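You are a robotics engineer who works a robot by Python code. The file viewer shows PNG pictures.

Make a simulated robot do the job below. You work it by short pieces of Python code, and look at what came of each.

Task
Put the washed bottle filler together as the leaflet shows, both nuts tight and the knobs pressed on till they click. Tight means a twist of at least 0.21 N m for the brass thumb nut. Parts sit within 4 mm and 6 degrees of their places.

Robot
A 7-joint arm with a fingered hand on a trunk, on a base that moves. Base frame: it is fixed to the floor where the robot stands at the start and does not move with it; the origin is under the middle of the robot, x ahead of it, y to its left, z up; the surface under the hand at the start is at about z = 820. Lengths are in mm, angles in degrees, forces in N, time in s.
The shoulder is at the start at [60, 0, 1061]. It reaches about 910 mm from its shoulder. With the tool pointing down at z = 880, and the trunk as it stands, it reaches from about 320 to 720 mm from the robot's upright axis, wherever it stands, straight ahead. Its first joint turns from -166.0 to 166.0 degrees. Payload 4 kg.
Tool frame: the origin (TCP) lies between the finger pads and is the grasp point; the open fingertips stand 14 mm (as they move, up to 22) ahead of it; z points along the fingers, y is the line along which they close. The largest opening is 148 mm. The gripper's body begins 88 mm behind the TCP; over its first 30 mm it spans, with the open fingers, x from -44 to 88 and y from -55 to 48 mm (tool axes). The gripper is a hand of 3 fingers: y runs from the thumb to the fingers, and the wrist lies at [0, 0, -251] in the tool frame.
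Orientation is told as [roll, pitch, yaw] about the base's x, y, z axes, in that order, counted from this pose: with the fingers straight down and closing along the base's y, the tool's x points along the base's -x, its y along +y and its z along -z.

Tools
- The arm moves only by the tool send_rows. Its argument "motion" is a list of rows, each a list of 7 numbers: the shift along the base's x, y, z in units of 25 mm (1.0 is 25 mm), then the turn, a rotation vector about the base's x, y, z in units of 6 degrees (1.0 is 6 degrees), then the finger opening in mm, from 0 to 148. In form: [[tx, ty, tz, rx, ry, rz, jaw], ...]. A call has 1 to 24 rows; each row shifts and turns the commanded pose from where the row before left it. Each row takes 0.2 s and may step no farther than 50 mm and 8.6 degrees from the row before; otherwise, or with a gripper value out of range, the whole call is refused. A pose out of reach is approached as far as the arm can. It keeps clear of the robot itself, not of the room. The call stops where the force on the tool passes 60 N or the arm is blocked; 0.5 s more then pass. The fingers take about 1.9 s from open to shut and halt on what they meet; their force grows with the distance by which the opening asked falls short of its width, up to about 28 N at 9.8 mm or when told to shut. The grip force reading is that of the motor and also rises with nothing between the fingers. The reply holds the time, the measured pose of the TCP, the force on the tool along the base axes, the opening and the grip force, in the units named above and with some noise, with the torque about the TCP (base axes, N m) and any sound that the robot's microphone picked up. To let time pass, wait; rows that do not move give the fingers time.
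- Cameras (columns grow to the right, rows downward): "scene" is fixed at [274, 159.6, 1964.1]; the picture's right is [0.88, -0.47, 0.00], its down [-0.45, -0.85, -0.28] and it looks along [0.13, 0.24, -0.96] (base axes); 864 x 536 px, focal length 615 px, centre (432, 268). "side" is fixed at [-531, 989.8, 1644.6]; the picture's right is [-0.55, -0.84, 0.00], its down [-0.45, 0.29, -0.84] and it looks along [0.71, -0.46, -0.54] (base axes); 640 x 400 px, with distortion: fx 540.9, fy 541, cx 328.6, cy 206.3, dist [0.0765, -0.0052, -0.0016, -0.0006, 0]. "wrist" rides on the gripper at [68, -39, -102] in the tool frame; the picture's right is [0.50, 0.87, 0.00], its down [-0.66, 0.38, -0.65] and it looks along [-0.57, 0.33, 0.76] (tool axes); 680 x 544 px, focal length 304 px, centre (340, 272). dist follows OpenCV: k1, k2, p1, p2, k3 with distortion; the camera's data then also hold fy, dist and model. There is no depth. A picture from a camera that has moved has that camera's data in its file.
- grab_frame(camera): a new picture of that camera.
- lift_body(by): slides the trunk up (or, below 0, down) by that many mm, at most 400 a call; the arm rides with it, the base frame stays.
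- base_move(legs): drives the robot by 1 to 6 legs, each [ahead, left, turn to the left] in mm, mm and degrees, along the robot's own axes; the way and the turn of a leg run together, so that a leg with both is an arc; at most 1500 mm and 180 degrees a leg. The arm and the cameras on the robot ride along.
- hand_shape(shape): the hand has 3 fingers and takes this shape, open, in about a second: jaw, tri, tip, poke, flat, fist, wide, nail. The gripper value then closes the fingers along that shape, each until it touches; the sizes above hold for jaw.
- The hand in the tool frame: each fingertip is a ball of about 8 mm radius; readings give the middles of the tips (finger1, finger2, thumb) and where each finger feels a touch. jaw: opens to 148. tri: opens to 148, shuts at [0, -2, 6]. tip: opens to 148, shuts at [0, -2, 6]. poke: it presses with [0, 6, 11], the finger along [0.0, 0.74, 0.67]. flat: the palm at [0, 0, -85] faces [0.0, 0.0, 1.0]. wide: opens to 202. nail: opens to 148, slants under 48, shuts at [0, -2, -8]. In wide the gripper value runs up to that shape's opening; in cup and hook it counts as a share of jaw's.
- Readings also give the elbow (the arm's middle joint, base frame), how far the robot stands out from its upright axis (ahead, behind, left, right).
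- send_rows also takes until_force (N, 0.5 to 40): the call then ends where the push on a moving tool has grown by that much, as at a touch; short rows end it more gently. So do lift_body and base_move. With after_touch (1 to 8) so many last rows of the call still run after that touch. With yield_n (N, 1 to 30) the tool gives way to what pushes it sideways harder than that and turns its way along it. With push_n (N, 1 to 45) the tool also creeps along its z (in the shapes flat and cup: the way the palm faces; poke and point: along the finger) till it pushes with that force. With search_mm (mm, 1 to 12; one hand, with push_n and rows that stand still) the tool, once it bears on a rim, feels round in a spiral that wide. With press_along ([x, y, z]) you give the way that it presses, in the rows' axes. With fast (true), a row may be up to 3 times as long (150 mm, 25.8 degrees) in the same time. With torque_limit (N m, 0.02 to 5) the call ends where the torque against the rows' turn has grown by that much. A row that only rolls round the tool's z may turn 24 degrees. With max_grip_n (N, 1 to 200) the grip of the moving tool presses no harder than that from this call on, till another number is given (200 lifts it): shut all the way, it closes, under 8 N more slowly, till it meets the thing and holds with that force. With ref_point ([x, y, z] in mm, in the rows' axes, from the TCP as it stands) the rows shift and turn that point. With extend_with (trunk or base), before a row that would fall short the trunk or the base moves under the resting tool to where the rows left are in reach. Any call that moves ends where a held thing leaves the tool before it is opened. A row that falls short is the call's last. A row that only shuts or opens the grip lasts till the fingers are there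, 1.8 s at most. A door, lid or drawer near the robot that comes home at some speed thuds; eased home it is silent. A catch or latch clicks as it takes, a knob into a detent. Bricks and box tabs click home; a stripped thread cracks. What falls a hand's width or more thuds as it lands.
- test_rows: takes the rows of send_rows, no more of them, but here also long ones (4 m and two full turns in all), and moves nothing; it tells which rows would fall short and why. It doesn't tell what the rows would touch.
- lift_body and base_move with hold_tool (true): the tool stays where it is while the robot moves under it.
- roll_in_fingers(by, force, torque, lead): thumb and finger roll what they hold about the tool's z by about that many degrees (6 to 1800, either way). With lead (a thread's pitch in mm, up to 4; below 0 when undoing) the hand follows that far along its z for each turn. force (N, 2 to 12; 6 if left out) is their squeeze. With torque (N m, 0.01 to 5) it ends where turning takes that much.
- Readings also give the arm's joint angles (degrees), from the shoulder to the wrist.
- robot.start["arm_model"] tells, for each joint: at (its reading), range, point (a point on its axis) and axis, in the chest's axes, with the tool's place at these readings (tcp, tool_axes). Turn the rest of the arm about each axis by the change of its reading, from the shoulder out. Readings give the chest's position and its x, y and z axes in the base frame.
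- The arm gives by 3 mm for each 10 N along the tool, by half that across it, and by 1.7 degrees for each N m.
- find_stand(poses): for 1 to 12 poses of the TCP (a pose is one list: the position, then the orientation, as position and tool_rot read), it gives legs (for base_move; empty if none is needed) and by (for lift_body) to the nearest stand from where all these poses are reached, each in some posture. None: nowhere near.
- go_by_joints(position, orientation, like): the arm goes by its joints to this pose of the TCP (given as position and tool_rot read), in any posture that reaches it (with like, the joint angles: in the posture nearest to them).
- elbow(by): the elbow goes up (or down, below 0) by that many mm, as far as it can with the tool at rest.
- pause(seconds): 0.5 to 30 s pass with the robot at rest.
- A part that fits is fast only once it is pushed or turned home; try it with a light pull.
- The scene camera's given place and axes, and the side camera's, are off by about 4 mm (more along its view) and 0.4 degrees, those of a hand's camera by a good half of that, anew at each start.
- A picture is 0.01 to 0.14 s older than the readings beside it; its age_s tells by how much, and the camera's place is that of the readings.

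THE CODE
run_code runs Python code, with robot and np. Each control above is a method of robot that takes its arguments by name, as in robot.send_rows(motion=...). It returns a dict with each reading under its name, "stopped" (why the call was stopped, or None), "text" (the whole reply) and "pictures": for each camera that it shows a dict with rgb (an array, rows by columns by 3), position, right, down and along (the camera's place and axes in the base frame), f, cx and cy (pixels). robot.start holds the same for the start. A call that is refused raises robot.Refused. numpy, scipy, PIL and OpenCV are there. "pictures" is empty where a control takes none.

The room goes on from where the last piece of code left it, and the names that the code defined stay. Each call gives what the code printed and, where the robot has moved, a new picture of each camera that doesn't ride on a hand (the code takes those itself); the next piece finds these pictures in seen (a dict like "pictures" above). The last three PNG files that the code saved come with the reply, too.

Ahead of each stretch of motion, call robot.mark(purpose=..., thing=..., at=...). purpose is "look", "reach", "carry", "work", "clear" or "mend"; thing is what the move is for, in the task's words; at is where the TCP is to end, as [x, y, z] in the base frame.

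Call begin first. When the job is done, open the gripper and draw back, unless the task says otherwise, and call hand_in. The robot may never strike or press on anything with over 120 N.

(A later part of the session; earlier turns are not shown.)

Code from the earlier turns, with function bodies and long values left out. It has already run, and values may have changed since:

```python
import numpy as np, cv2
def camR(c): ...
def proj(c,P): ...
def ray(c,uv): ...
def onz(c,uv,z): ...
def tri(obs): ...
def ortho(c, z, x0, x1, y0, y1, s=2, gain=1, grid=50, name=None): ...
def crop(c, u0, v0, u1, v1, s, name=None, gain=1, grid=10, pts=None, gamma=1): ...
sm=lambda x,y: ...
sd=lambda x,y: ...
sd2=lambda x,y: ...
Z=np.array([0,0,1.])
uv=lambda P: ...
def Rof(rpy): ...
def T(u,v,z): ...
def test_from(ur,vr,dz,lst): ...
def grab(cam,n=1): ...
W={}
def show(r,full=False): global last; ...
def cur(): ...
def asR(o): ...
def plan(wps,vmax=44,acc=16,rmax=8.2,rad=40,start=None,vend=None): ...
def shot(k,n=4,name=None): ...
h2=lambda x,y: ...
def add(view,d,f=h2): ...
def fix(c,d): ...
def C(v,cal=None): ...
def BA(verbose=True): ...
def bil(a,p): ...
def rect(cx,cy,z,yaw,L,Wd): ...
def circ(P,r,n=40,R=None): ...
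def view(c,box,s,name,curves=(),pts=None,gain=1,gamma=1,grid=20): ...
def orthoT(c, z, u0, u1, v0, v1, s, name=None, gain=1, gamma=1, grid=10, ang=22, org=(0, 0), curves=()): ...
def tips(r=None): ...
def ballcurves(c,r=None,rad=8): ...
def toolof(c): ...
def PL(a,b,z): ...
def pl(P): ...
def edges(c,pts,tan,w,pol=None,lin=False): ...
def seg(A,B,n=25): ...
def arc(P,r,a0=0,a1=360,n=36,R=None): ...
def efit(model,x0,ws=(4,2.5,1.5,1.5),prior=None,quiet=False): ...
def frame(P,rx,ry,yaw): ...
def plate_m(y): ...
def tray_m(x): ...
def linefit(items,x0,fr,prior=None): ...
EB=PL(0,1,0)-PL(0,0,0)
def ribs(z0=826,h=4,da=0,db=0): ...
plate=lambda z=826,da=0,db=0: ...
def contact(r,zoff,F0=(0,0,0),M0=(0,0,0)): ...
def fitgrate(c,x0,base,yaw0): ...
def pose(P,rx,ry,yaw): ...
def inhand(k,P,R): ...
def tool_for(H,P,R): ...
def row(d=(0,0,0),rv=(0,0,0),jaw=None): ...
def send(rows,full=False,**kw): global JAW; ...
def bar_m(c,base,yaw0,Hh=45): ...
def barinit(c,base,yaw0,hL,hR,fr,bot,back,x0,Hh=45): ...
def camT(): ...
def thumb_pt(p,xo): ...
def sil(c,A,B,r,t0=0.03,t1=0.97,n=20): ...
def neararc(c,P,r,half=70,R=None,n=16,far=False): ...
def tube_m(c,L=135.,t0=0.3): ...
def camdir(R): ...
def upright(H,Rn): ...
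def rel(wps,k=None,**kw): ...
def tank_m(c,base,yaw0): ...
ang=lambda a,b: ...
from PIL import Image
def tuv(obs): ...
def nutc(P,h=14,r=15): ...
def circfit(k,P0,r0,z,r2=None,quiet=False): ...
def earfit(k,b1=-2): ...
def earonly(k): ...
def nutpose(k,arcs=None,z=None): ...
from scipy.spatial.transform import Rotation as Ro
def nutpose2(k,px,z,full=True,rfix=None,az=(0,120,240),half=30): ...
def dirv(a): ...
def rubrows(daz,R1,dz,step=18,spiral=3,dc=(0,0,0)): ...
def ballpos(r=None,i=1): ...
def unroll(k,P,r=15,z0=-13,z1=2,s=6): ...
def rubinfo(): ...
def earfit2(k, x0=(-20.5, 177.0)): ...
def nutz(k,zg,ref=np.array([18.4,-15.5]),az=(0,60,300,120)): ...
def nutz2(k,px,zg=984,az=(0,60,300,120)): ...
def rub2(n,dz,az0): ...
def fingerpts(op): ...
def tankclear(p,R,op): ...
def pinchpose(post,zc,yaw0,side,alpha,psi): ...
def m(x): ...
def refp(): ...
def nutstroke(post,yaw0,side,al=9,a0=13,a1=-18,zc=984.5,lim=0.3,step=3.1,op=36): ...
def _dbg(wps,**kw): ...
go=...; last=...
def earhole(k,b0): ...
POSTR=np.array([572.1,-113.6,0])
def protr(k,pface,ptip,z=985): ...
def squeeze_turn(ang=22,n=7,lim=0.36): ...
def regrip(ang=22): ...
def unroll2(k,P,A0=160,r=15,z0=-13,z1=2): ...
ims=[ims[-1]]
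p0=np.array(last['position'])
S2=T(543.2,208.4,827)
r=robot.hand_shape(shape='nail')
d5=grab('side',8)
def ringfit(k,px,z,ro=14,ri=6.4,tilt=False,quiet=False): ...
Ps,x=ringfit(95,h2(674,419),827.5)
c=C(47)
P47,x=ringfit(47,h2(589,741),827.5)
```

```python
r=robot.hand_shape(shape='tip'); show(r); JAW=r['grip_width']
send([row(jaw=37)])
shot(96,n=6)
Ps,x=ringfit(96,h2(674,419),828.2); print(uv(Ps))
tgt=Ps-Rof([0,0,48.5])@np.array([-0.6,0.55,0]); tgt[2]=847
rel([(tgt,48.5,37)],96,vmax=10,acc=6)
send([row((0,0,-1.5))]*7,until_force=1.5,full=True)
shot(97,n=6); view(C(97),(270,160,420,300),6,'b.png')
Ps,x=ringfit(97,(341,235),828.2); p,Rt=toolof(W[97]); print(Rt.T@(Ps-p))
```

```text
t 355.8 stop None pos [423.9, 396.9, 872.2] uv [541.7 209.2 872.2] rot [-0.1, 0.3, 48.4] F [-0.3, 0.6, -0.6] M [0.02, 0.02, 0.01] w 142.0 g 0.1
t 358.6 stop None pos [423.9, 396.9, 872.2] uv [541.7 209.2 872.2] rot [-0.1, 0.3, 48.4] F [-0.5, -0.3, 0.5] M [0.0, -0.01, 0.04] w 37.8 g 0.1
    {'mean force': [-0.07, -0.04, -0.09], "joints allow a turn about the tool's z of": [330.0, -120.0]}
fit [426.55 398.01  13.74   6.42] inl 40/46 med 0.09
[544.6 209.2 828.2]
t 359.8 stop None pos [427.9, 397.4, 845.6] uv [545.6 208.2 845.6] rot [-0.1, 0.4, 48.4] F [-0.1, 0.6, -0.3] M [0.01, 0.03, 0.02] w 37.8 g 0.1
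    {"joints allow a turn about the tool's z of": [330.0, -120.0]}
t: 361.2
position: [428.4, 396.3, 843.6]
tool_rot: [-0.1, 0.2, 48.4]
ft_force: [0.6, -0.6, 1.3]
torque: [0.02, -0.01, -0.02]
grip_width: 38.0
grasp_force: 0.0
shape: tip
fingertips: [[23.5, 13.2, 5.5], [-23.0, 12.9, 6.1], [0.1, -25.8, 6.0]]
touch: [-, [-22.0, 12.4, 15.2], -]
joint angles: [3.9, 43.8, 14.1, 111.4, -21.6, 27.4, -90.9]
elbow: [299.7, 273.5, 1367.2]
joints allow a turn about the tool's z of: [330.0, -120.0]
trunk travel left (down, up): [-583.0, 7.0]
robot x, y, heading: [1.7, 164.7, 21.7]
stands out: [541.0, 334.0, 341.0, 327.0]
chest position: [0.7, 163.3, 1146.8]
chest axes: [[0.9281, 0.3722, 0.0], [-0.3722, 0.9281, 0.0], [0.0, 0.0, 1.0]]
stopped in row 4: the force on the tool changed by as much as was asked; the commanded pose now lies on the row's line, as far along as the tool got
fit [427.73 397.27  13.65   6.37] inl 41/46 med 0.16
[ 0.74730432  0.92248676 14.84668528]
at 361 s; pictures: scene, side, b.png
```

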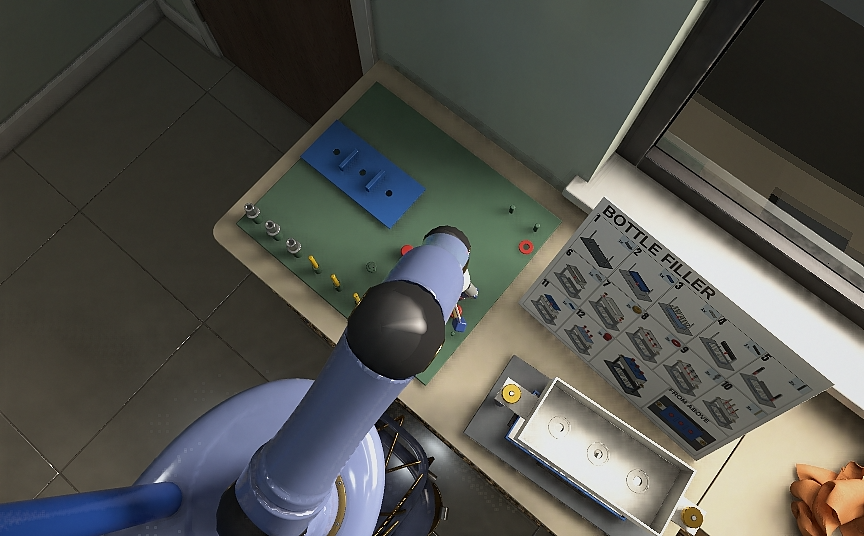

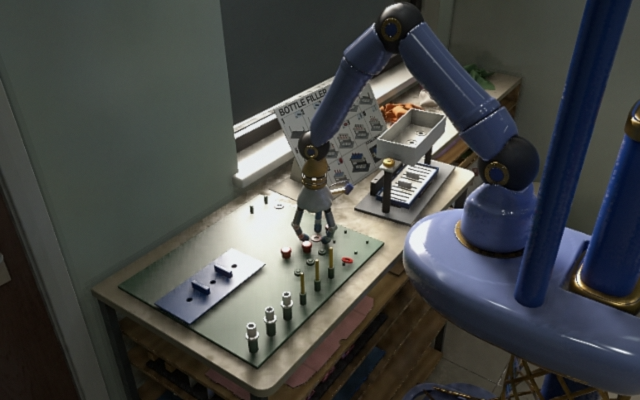

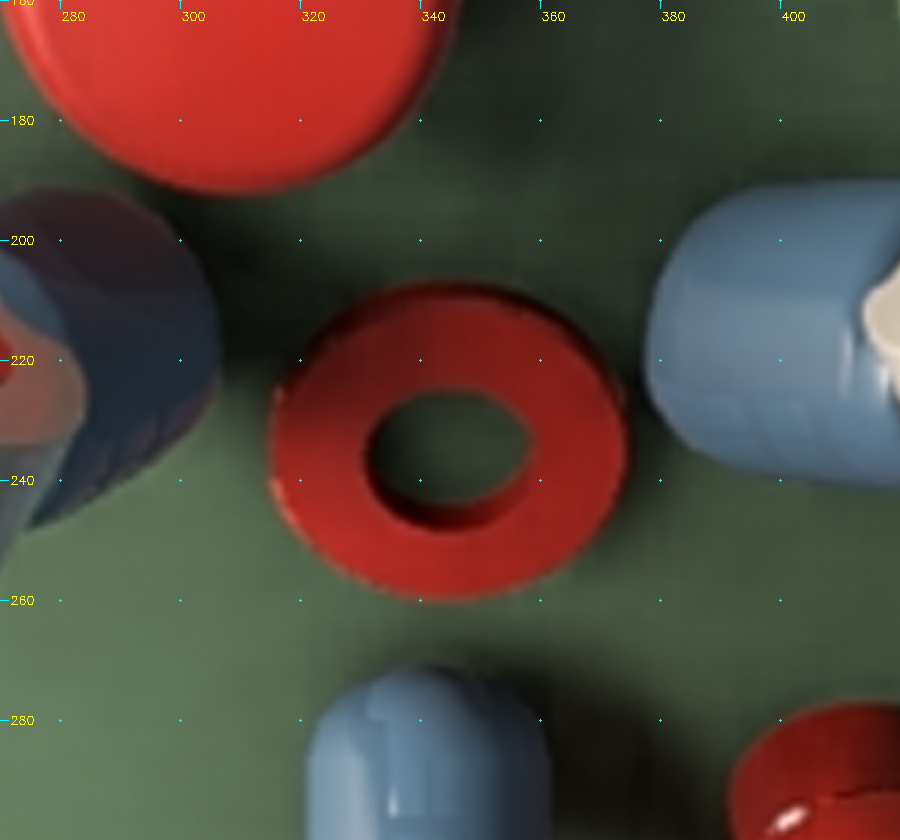

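```python
send([row(),row(jaw=0)],push_n=3,max_grip_n=5,full=True)
shot(98,n=6); view(C(98),(270,160,420,300),6,'a.png')
```

```text
t: 362.9
position: [427.9, 396.4, 844.1]
tool_rot: [-0.1, 0.3, 48.4]
ft_force: [0.0, -0.1, 5.1]
mean force: [0.0, 0.23, 2.34]
torque: [-0.03, 0.01, 0.0]
grip_width: 21.5
grasp_force: 4.8
shape: tip
fingertips: [[14.5, 6.9, 4.2], [-13.5, 7.4, 4.3], [0.5, -14.8, 3.9]]
touch: [[12.8, 6.0, 12.5], [-11.0, 7.0, 12.9], [-0.4, -14.5, 11.9]]
joint angles: [3.8, 43.8, 14.1, 111.4, -21.6, 27.5, -90.8]
elbow: [299.7, 273.5, 1367.2]
joints allow a turn about the tool's z of: [330.0, -120.0]
trunk travel left (down, up): [-583.0, 7.0]
robot x, y, heading: [1.7, 164.7, 21.7]
stands out: [541.0, 334.0, 341.0, 327.0]
chest position: [0.5, 163.3, 1146.9]
chest axes: [[0.9281, 0.3723, 0.0002], [-0.3723, 0.9281, -0.0001], [-0.0002, 0.0, 1.0]]
at 363 s; pictures: scene, side, a.png
```

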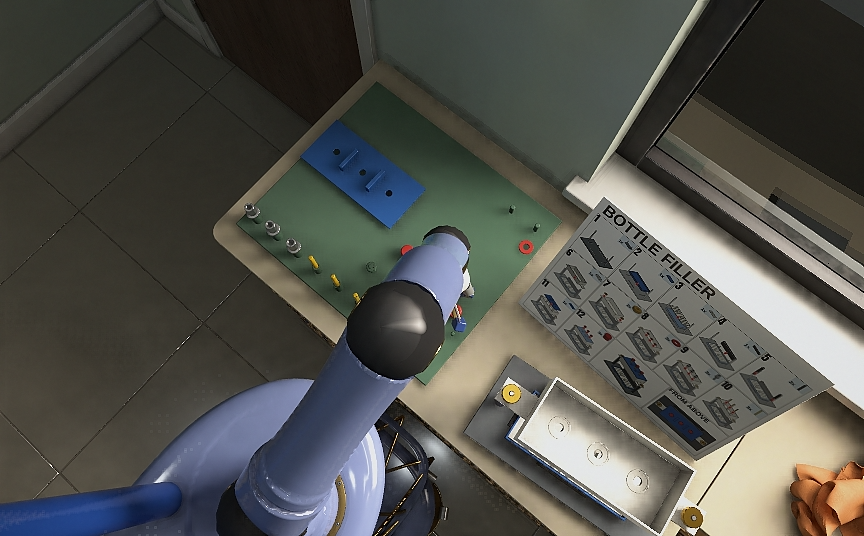

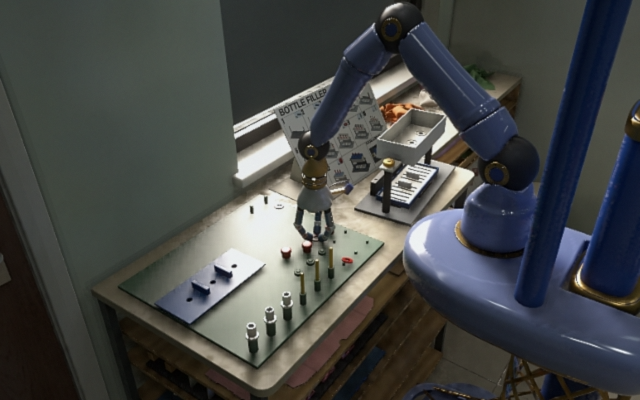

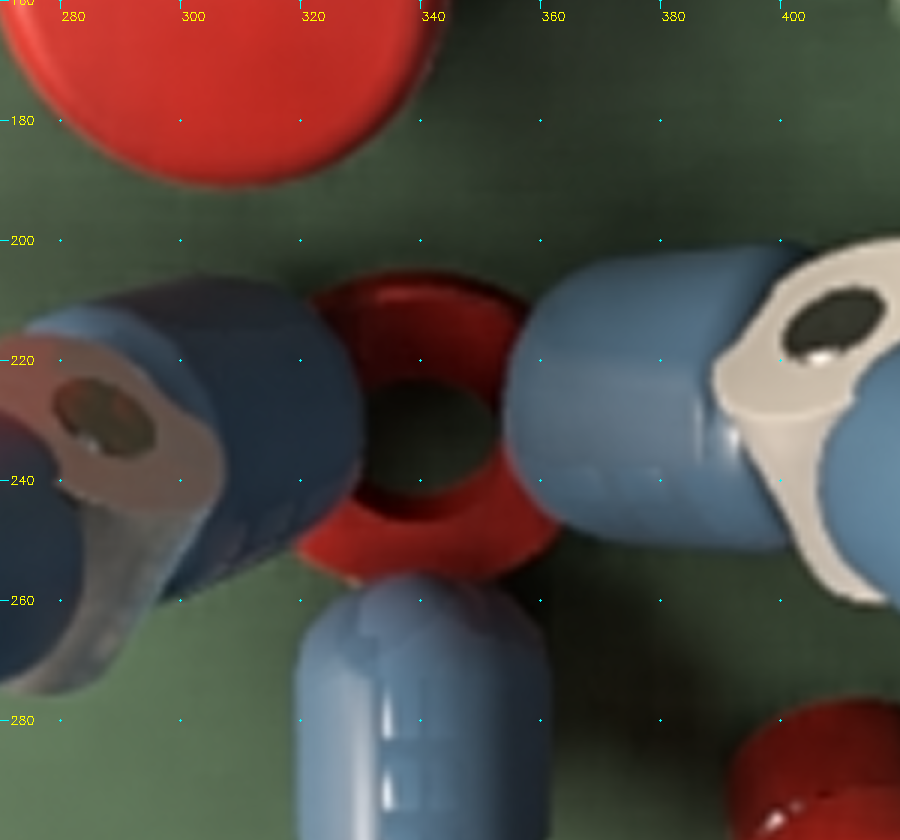

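```python
send([row((0,0,4)),row((0,0,8)),row((0,0,9)),row((0,0,6))],full=True)
shot(99,n=6,name='a.png')
```

```text
t: 364.0
position: [429.4, 397.3, 869.6]
tool_rot: [-0.1, 0.3, 48.4]
ft_force: [0.5, -0.1, -1.0]
torque: [0.02, -0.02, 0.01]
grip_width: 20.6
grasp_force: 5.3
shape: tip
fingertips: [[12.8, 6.9, 5.5], [-13.5, 7.4, 4.3], [0.5, -14.8, 3.9]]
touch: [[13.3, 4.3, 13.2], [-10.6, 4.8, 12.5], [-0.5, -15.8, 12.5]]
joint angles: [5.3, 40.4, 15.9, 111.8, -20.5, 30.7, -91.9]
elbow: [287.5, 267.7, 1380.1]
joints allow a turn about the tool's z of: [330.0, -110.0]
trunk travel left (down, up): [-583.0, 7.0]
robot x, y, heading: [1.7, 164.7, 21.7]
stands out: [542.0, 334.0, 341.0, 327.0]
chest position: [0.8, 163.4, 1146.8]
chest axes: [[0.9281, 0.3723, -0.0001], [-0.3723, 0.9281, 0.0], [0.0001, 0.0001, 1.0]]
at 364 s; pictures: scene, side, a.png
```

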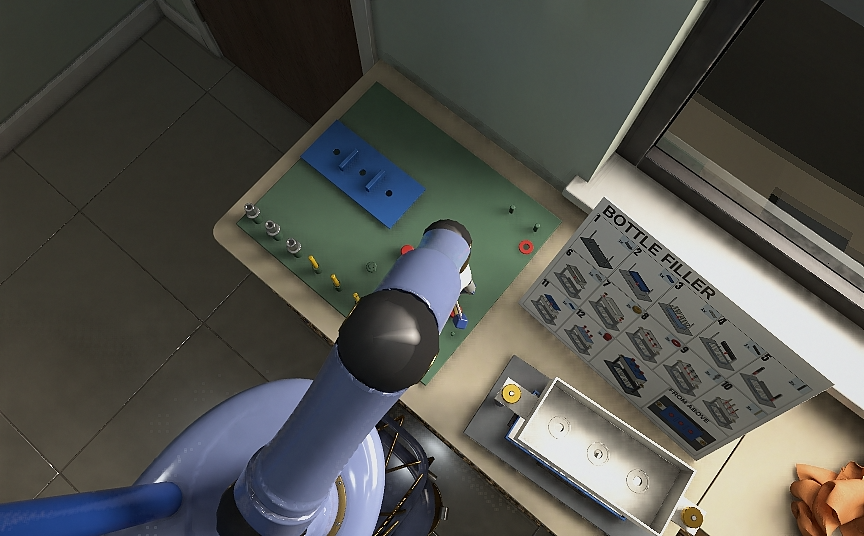

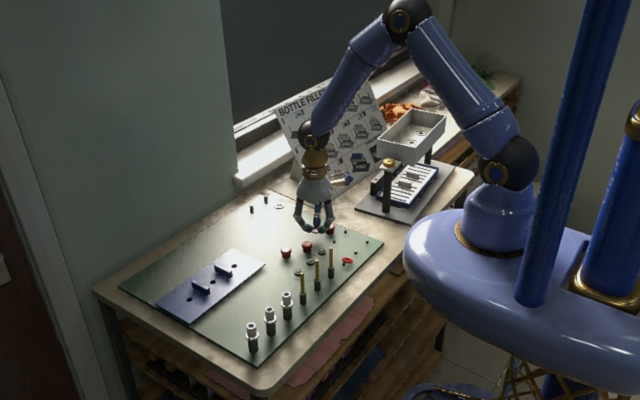

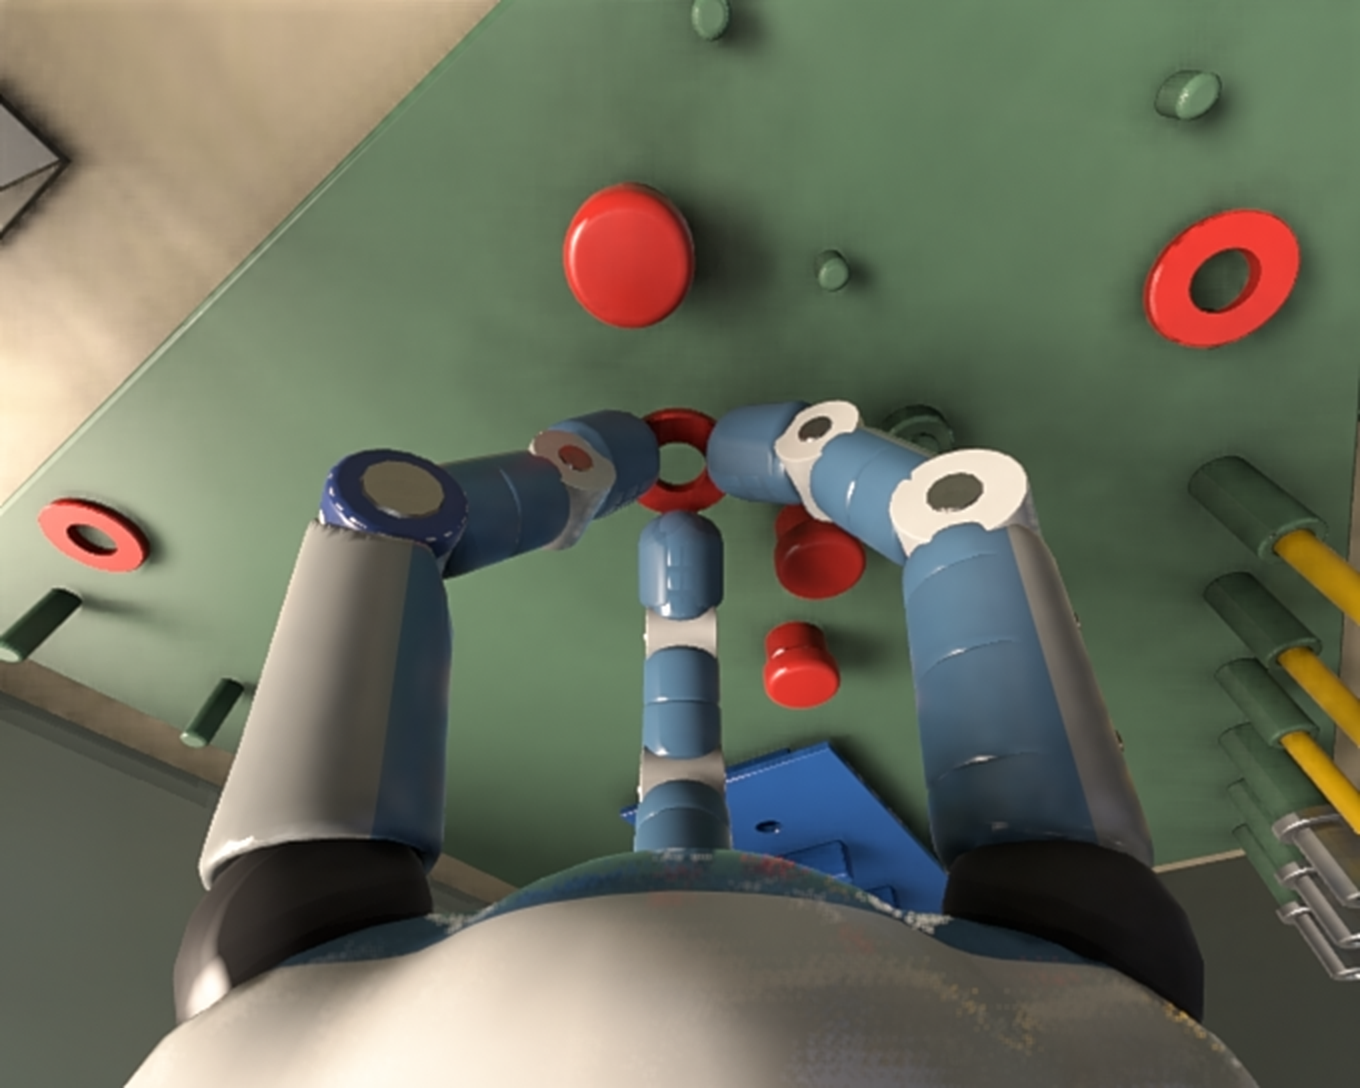

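```python
SEAT=[PL(1.5,70-0.3,968.3),PL(1.5,-0.3,968.3),PL(1.5,-70.3,968.3)]
robot.mark(purpose='carry',thing='red seal',at=[float(SEAT[0][0]),float(SEAT[0][1]),987.0])
p0=np.array(last['position'])
go([(np.r_[p0[:2],930],48.5,0),(T(500,70,1058),34,0),(np.r_[SEAT[0][:2],1058],27,0),(np.r_[SEAT[0][:2],1017],27,0)],vmax=38,acc=11,rad=32,full=True)
shot(100,n=8,name='a.png')
view(C(100),(280,150,410,290),7,'b.png',curves=[circ(SEAT[0]+2*Z,15),circ(SEAT[0]+2*Z,17),circ(SEAT[0],6.5)])
```

```text
t: 367.4
position: [466.0, 90.3, 1017.7]
tool_rot: [0.5, -0.2, 27.1]
ft_force: [-0.4, -0.4, -0.4]
torque: [0.0, 0.0, 0.03]
grip_width: 20.4
grasp_force: 5.1
shape: tip
fingertips: [[13.2, 7.1, 4.0], [-11.4, 8.2, 4.8], [-0.2, -14.9, 5.4]]
touch: [[13.7, 1.6, 12.4], [-9.8, 7.0, 13.5], [-1.2, -15.8, 12.6]]
joint angles: [44.1, 20.8, 10.5, 109.9, -4.1, 49.8, -127.0]
elbow: [199.7, 135.0, 1447.9]
joints allow a turn about the tool's z of: [350.0, -90.0]
trunk travel left (down, up): [-583.0, 7.0]
robot x, y, heading: [1.7, 164.7, 21.7]
stands out: [461.0, 334.0, 341.0, 327.0]
chest position: [0.8, 163.3, 1146.8]
chest axes: [[0.9281, 0.3723, -0.0001], [-0.3723, 0.9281, 0.0], [0.0001, 0.0, 1.0]]
at 367 s; pictures: scene, side, a.png, b.png
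```

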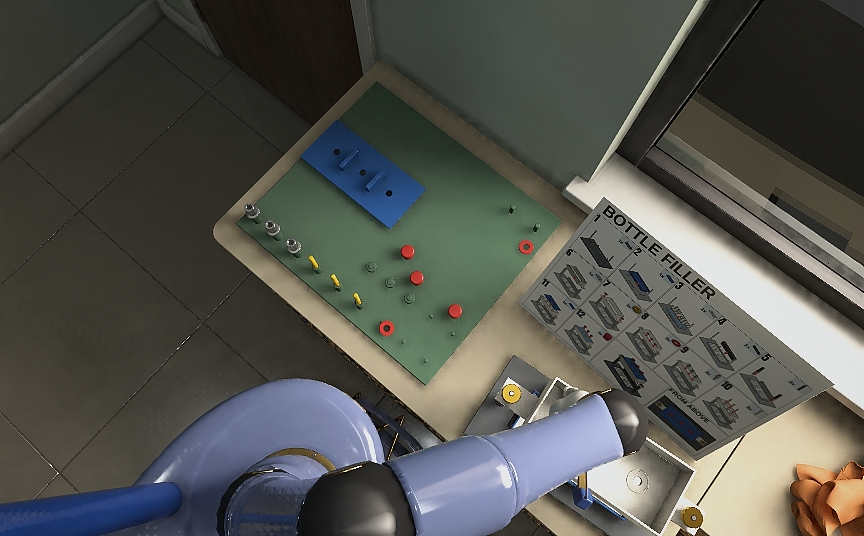

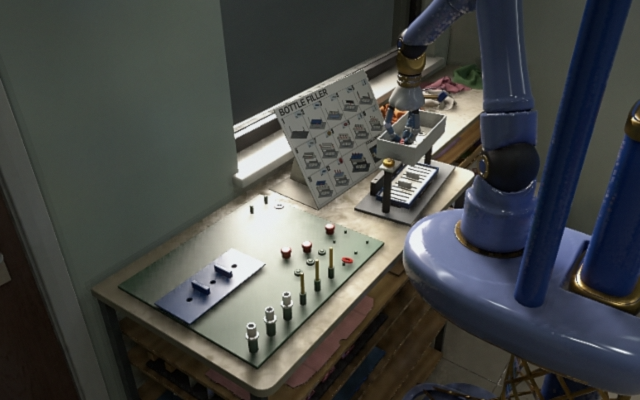

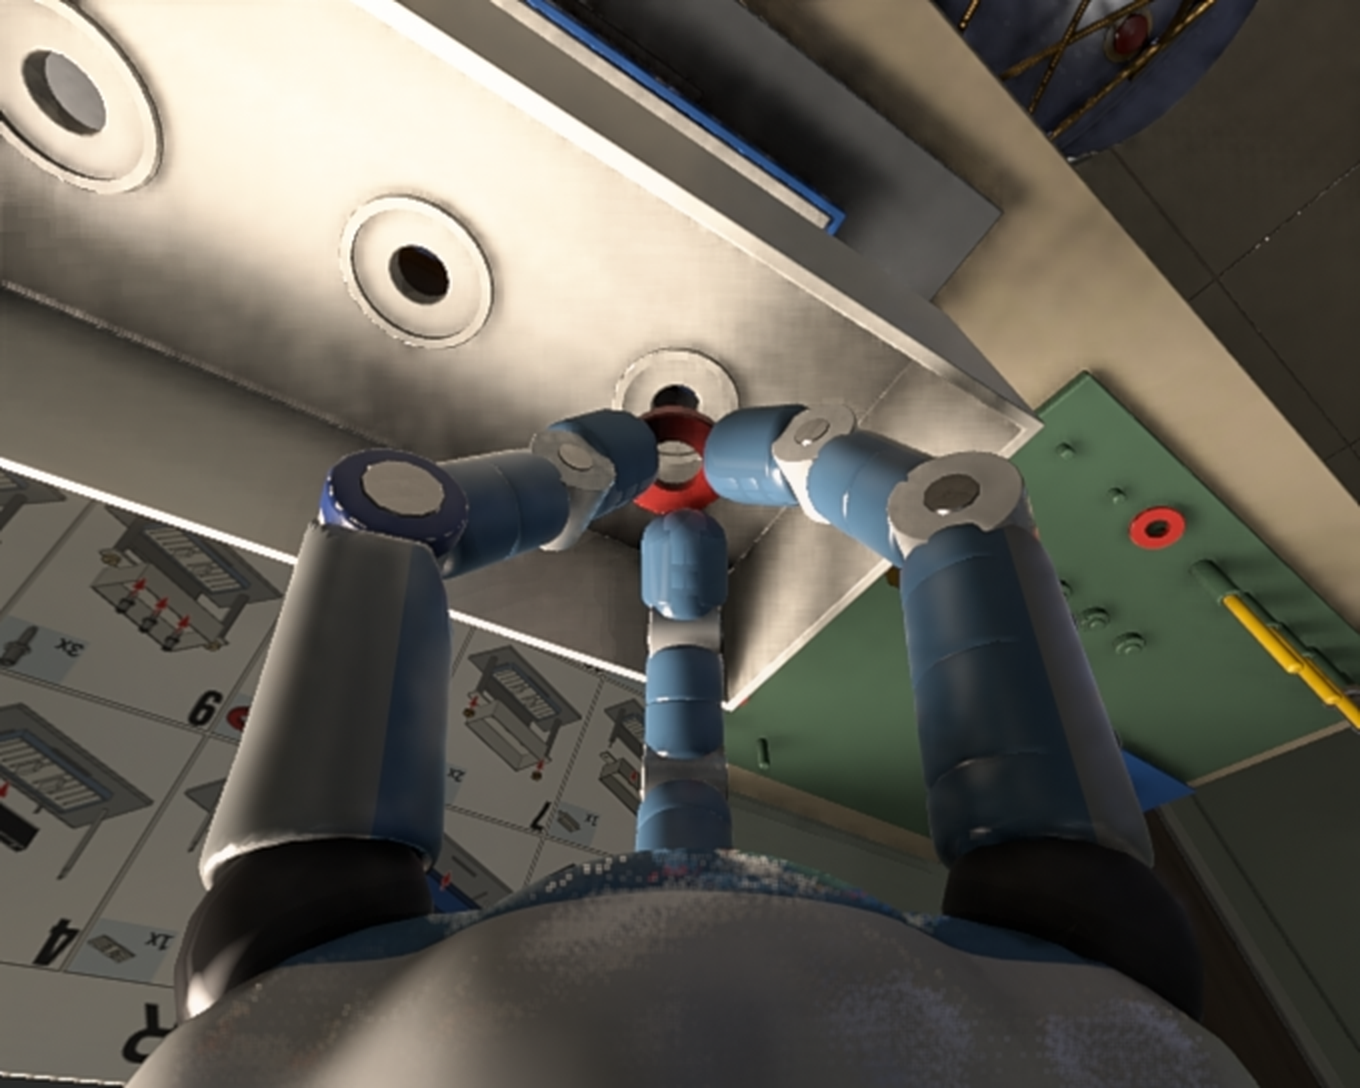

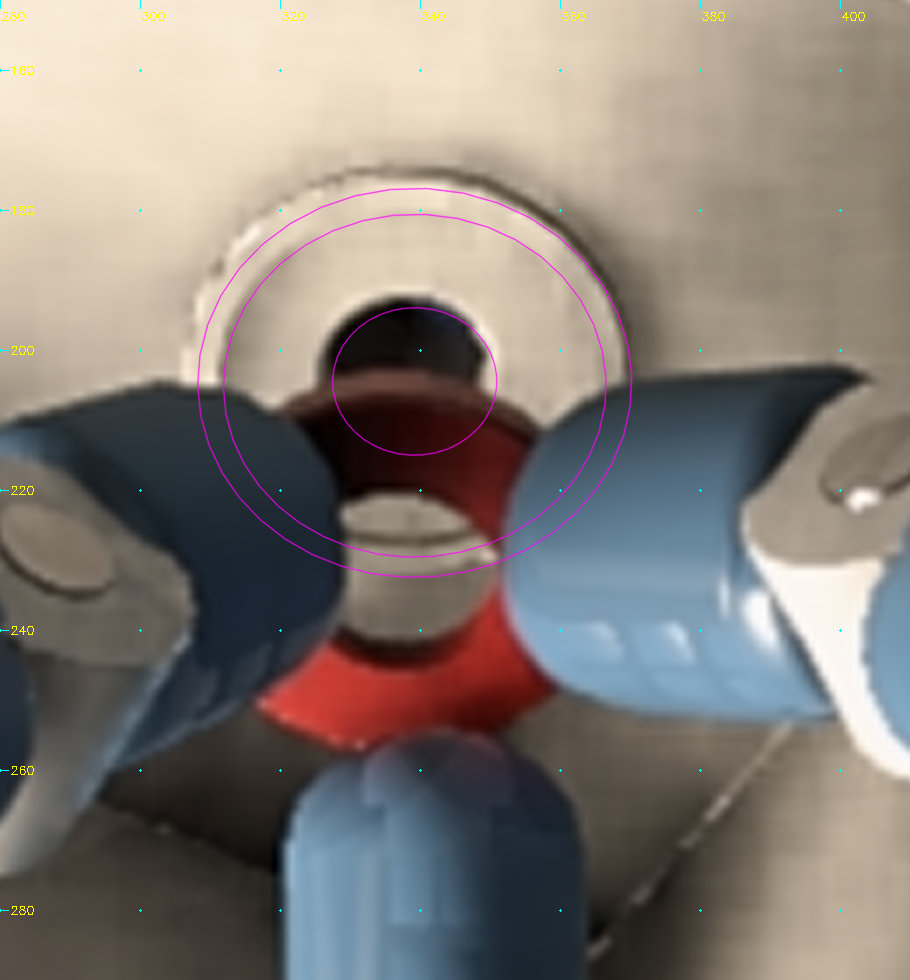

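```python
import inspect
print(cur(),JAW)
```

```text
(array([ 466. ,   90.3, 1017.7]), array([[-8.90207381e-01, -4.55554679e-01, -8.68024539e-04],
       [-4.55542132e-01,  8.90165032e-01,  9.35856157e-03],
       [-3.49065142e-03,  8.72648233e-03, -9.99955831e-01]])) 0.0
at 367 s; pictures: none, as the robot has not moved
```

```python
c=C(100); p,Rt=toolof(W[100]); print(p, cur()[0])
zs=p[2]-15.5
Ps,xs=ringfit(100,(337.7,232.7),zs); print('seal',Ps, Rt.T@(Ps-p))
Ph,rh=circfit(100,onz(c,(337.5,203),968.3),6.5,968.3); print('hole',Ph,rh, pl(Ph), Ph-SEAT[0])
view(c,(270,150,410,280),8,'a.png',[circ(Ps,xs[2]),circ(Ps,xs[3]),circ(Ph,rh),circ(Ph+[0,0,2],15),circ(Ph+[0,0,2],17)])
crop(c,270,150,410,280,8,'b.png',grid=0)
```

```text
[ 466.08640716   89.61115634 1017.94620153] [ 466.    90.3 1017.7]
fit [467.5   87.38  13.67   7.02] inl 25/46 med 0.22
seal [ 467.50147588   87.38368361 1002.44620153] [-0.17154538 -2.77550292 15.47518045]
fit [468.24  89.63   6.17] inl 21/36 med 0.18
hole [468.23539975  89.63135576 968.3       ] 6.16616517580283 [6.800e-01 6.840e+01 9.683e+02] [-0.14029366 -1.52869475  0.        ]
at 367 s; pictures: a.png, b.png
```

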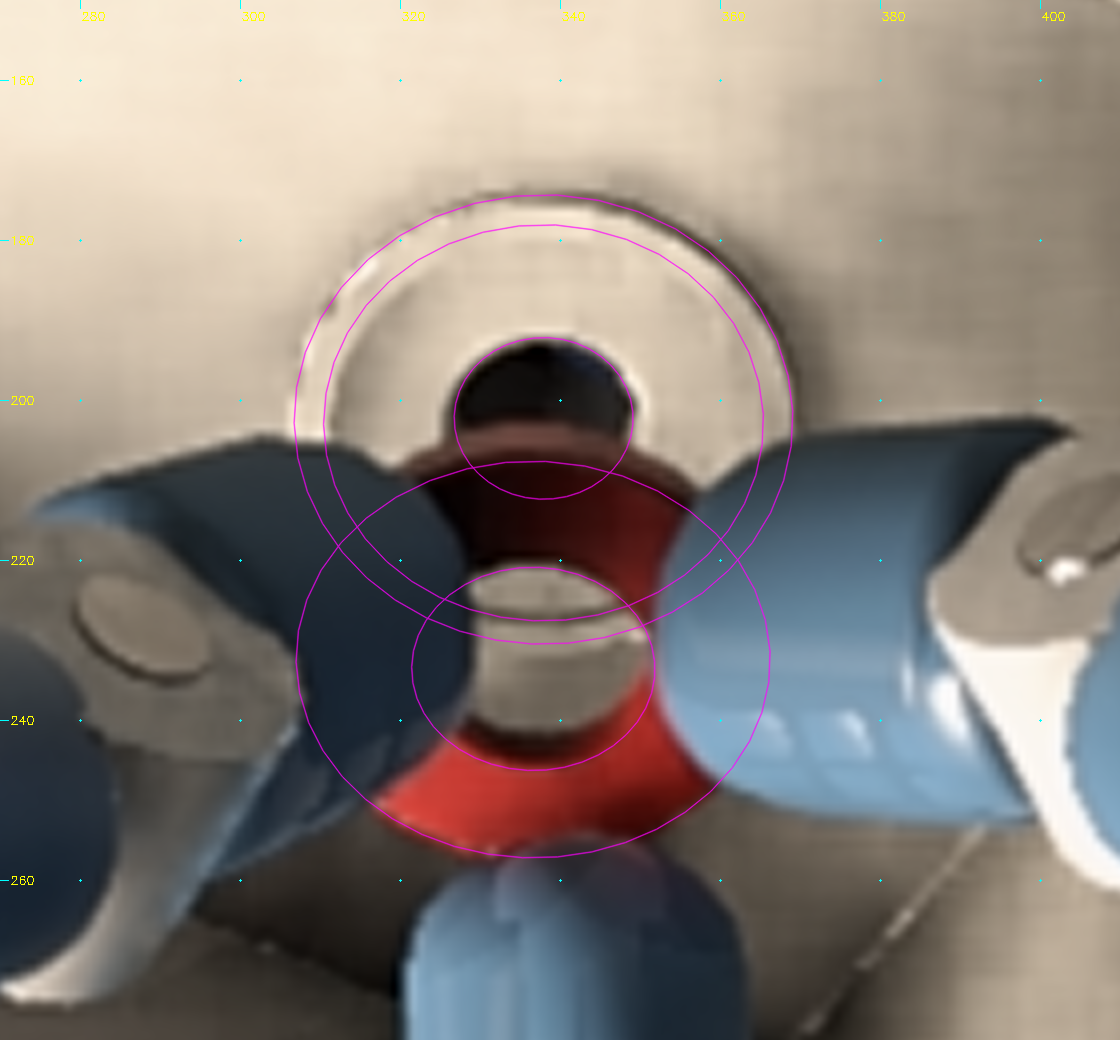

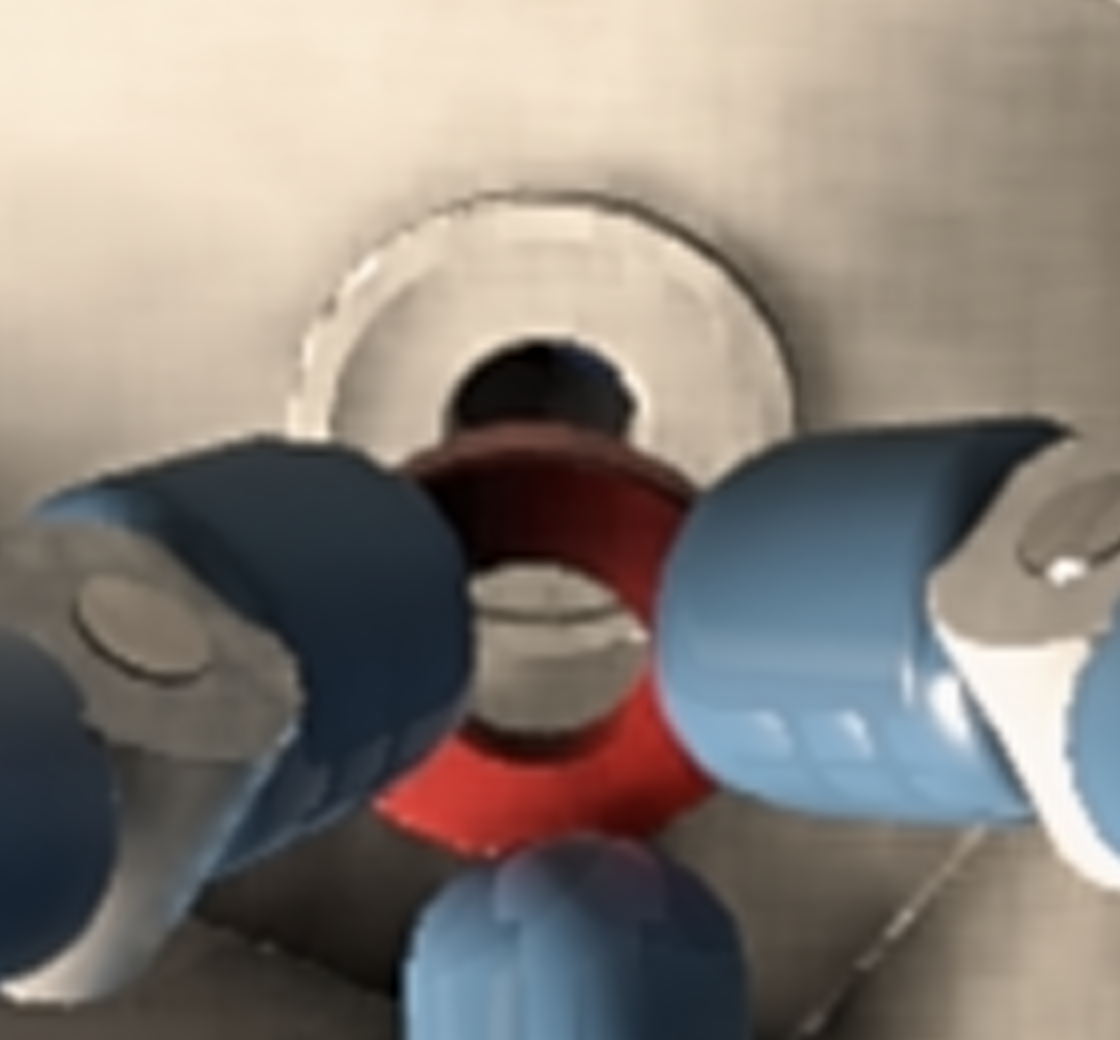

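```python
p0=cur()[0]
robot.mark(purpose='carry',thing='red seal',at=[float(p0[0]+0.7),float(p0[1]+1.8),988.5])
r=send([row((0.35,0.9,-8)),row((0.35,0.9,-8)),row((0,0,-6)),row((0,0,-3)),row((0,0,-2)),row((0,0,-1.5)),row((0,0,-1.5)),row((0,0,-1.5))],full=True,until_force=2)
shot(101)
crop(C(101),270,160,410,290,8,'b.png',grid=10)
```

```text
t: 369.6
position: [468.4, 93.5, 988.3]
tool_rot: [0.4, -0.2, 27.1]
ft_force: [0.0, -1.4, 1.2]
torque: [-0.05, 0.01, -0.02]
grip_width: 20.5
grasp_force: 5.2
shape: tip
fingertips: [[13.2, 7.1, 4.0], [-11.4, 8.2, 4.8], [0.6, -15.4, 3.5]]
touch: [[13.5, 2.1, 13.2], [-11.3, 5.8, 13.2], [0.7, -16.7, 13.3]]
joint angles: [43.5, 23.7, 10.2, 111.4, -5.0, 45.4, -125.9]
elbow: [214.6, 131.8, 1442.7]
joints allow a turn about the tool's z of: [350.0, -90.0]
trunk travel left (down, up): [-583.0, 7.0]
robot x, y, heading: [1.7, 164.7, 21.7]
stands out: [463.0, 334.0, 341.0, 327.0]
chest position: [0.7, 163.3, 1146.8]
chest axes: [[0.9281, 0.3723, 0.0], [-0.3723, 0.9281, 0.0], [0.0, 0.0, 1.0]]
stopped in row 7: the force on the tool changed by as much as was asked; the commanded pose now lies on the row's line, as far along as the tool got
at 370 s; pictures: scene, side, b.png
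```

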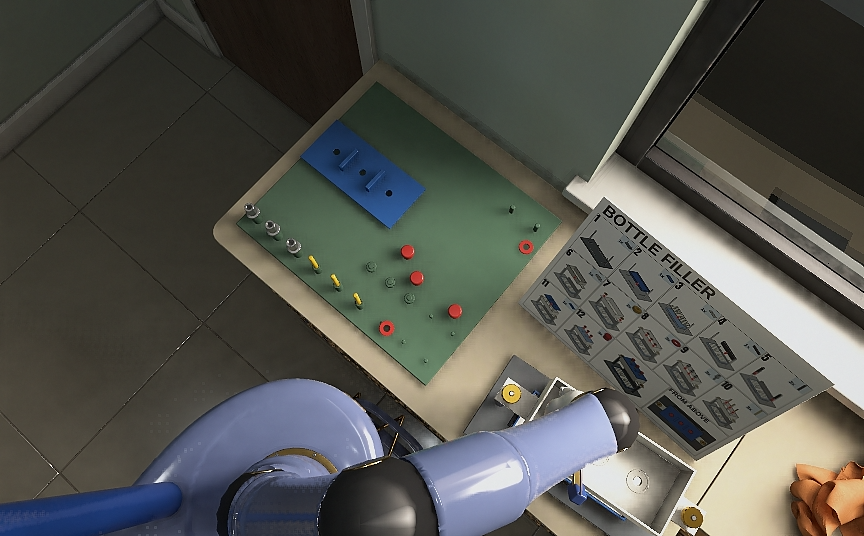

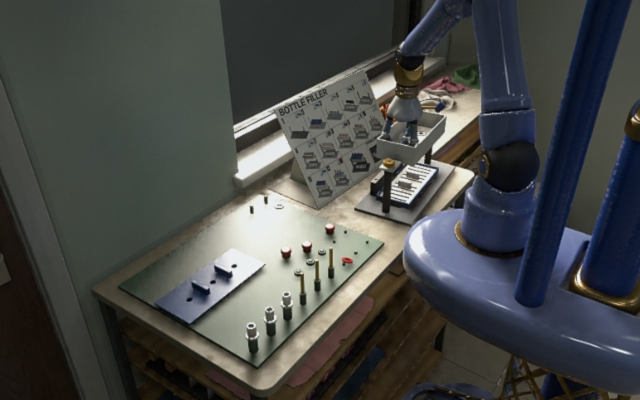

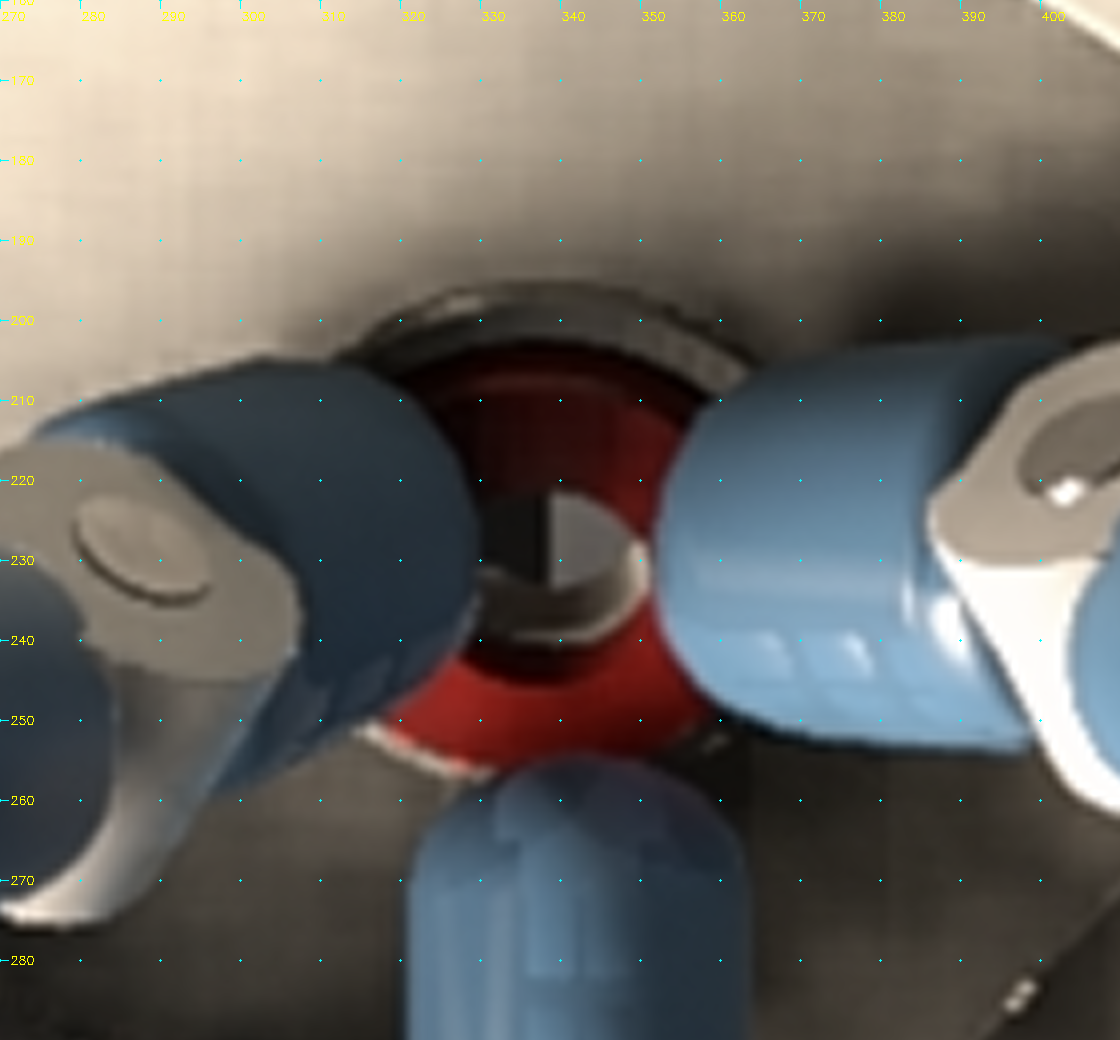

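```python
p0=cur()[0]
robot.mark(purpose='clear',thing='red seal',at=[float(p0[0]),float(p0[1]),1010])
r=send([row(jaw=31)],full=True)
shot(102)
crop(C(102),270,160,410,290,8,'b.png',grid=10)
```

```text
t: 370.7
position: [468.5, 93.5, 988.0]
tool_rot: [0.5, -0.2, 27.1]
ft_force: [-0.1, 0.2, 0.0]
mean force: [-0.08, -0.04, 0.2]
torque: [-0.02, -0.04, 0.02]
grip_width: 30.4
grasp_force: 0.0
shape: tip
fingertips: [[20.6, 10.5, 6.2], [-20.1, 11.2, 6.6], [0.8, -23.8, 5.6]]
joint angles: [43.5, 23.8, 10.2, 111.4, -5.0, 45.4, -126.0]
elbow: [214.6, 131.8, 1442.7]
joints allow a turn about the tool's z of: [350.0, -90.0]
trunk travel left (down, up): [-583.0, 7.0]
robot x, y, heading: [1.7, 164.7, 21.7]
stands out: [465.0, 334.0, 341.0, 327.0]
chest position: [0.8, 163.3, 1146.8]
chest axes: [[0.9281, 0.3723, -0.0001], [-0.3723, 0.9281, 0.0], [0.0001, 0.0, 1.0]]
at 371 s; pictures: scene, side, b.png
```

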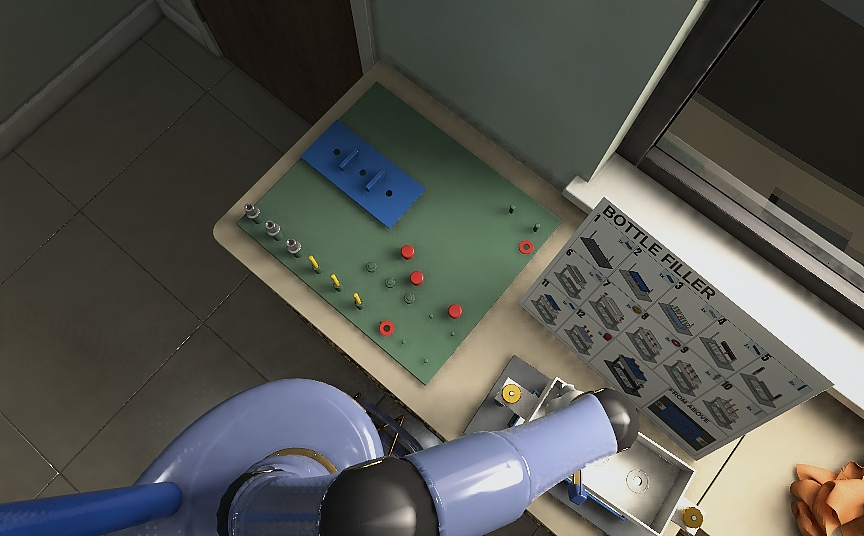

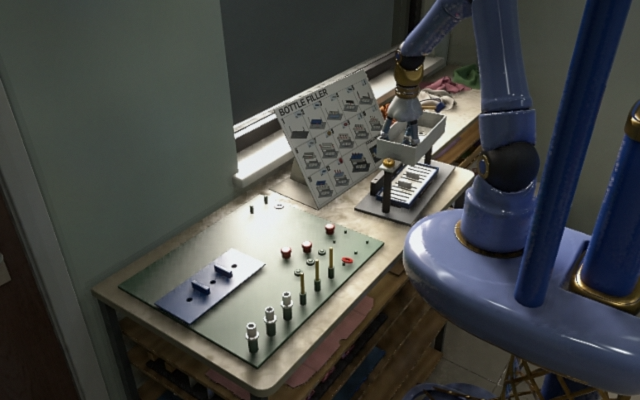

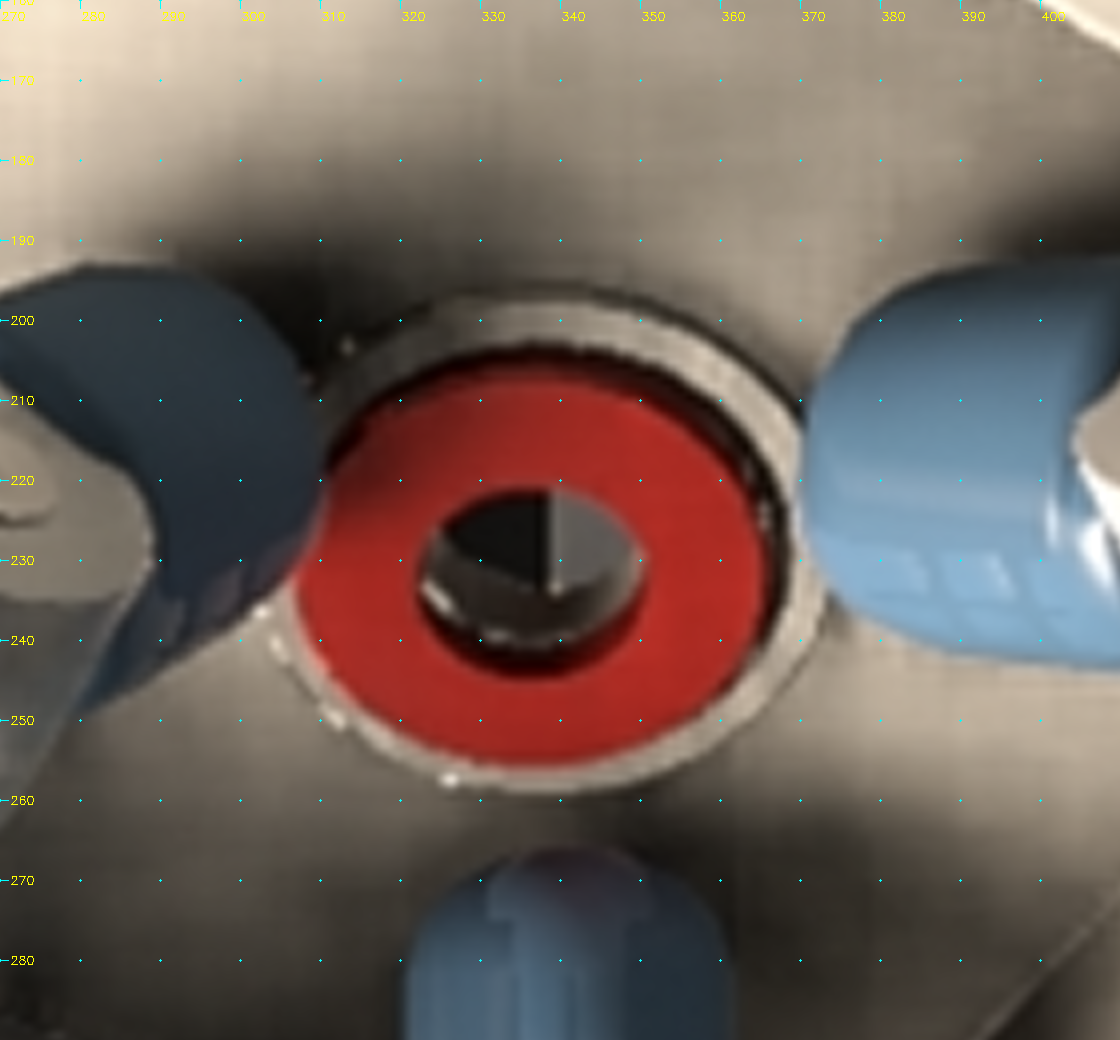

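```python
c=C(102); p,Rt=toolof(W[102]); print(p)
def az(c,P):
    d=c['position']-P; return np.degrees(np.arctan2(d[1],d[0]))
P0=onz(c,(338,229),970.3); a0=az(c,P0)
def m(x):
    P=np.array([x[0],x[1],970.3]); return [(c,arc(P,x[2],a0+90,a0+270,30)),(c,arc(P,x[2],a0-50,a0+50,20)),(c,arc(P,x[3],a0-50,a0+50,20))]
xr=efit(m,[P0[0],P0[1],17,14.7],ws=(1.5,1.2,1,1))
Pr=np.array([xr[0],xr[1],970.3])
for z in (971.3,972,973):
    P1=onz(c,(336.2,232.5),z)
    def m2(x):
        P=np.array([x[0],x[1],z]); R=Ro.from_rotvec(np.radians([x[4],x[5],0])).as_matrix()
        return [(c,arc(P,x[2],0,360,60,R=R)),(c,arc(P,x[3],0,360,30,R=R))]
    xs=efit(m2,[P1[0],P1[1],13.7,6.7,0,0],ws=(1.5,1.2,1,1)); print(z,xs[:2]-Pr[:2])
R=Ro.from_rotvec(np.radians([xs[4],xs[5],0])).as_matrix()
view(c,(290,185,390,270),11,'a.png',[circ(Pr,xr[2]),circ(Pr,xr[3]),circ([xs[0],xs[1],z],xs[2],R=R),circ([xs[0],xs[1],z],xs[3],R=R)],gamma=0.6)
crop(c,290,185,390,270,11,'b.png',grid=0,gamma=0.55)
```

```text
[466.54171463  92.44486439 989.64306808]
fit [467.93  91.16  17.08  14.72] inl 62/70 med 0.14
fit [ 4.6894e+02  9.1450e+01  1.3710e+01  6.7600e+00 -4.8000e-01  6.0000e-02] inl 77/90 med 0.11
971.3 [1.00732986 0.28616447]
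fit [ 4.6867e+02  9.1060e+01  1.3630e+01  6.7200e+00 -5.9000e-01  7.0000e-02] inl 77/90 med 0.10
972 [ 0.74042875 -0.09932379]
fit [ 4.683e+02  9.049e+01  1.351e+01  6.670e+00 -4.300e-01  4.000e-02] inl 77/90 med 0.13
973 [ 0.36741633 -0.6674794 ]
at 371 s; pictures: a.png, b.png
```

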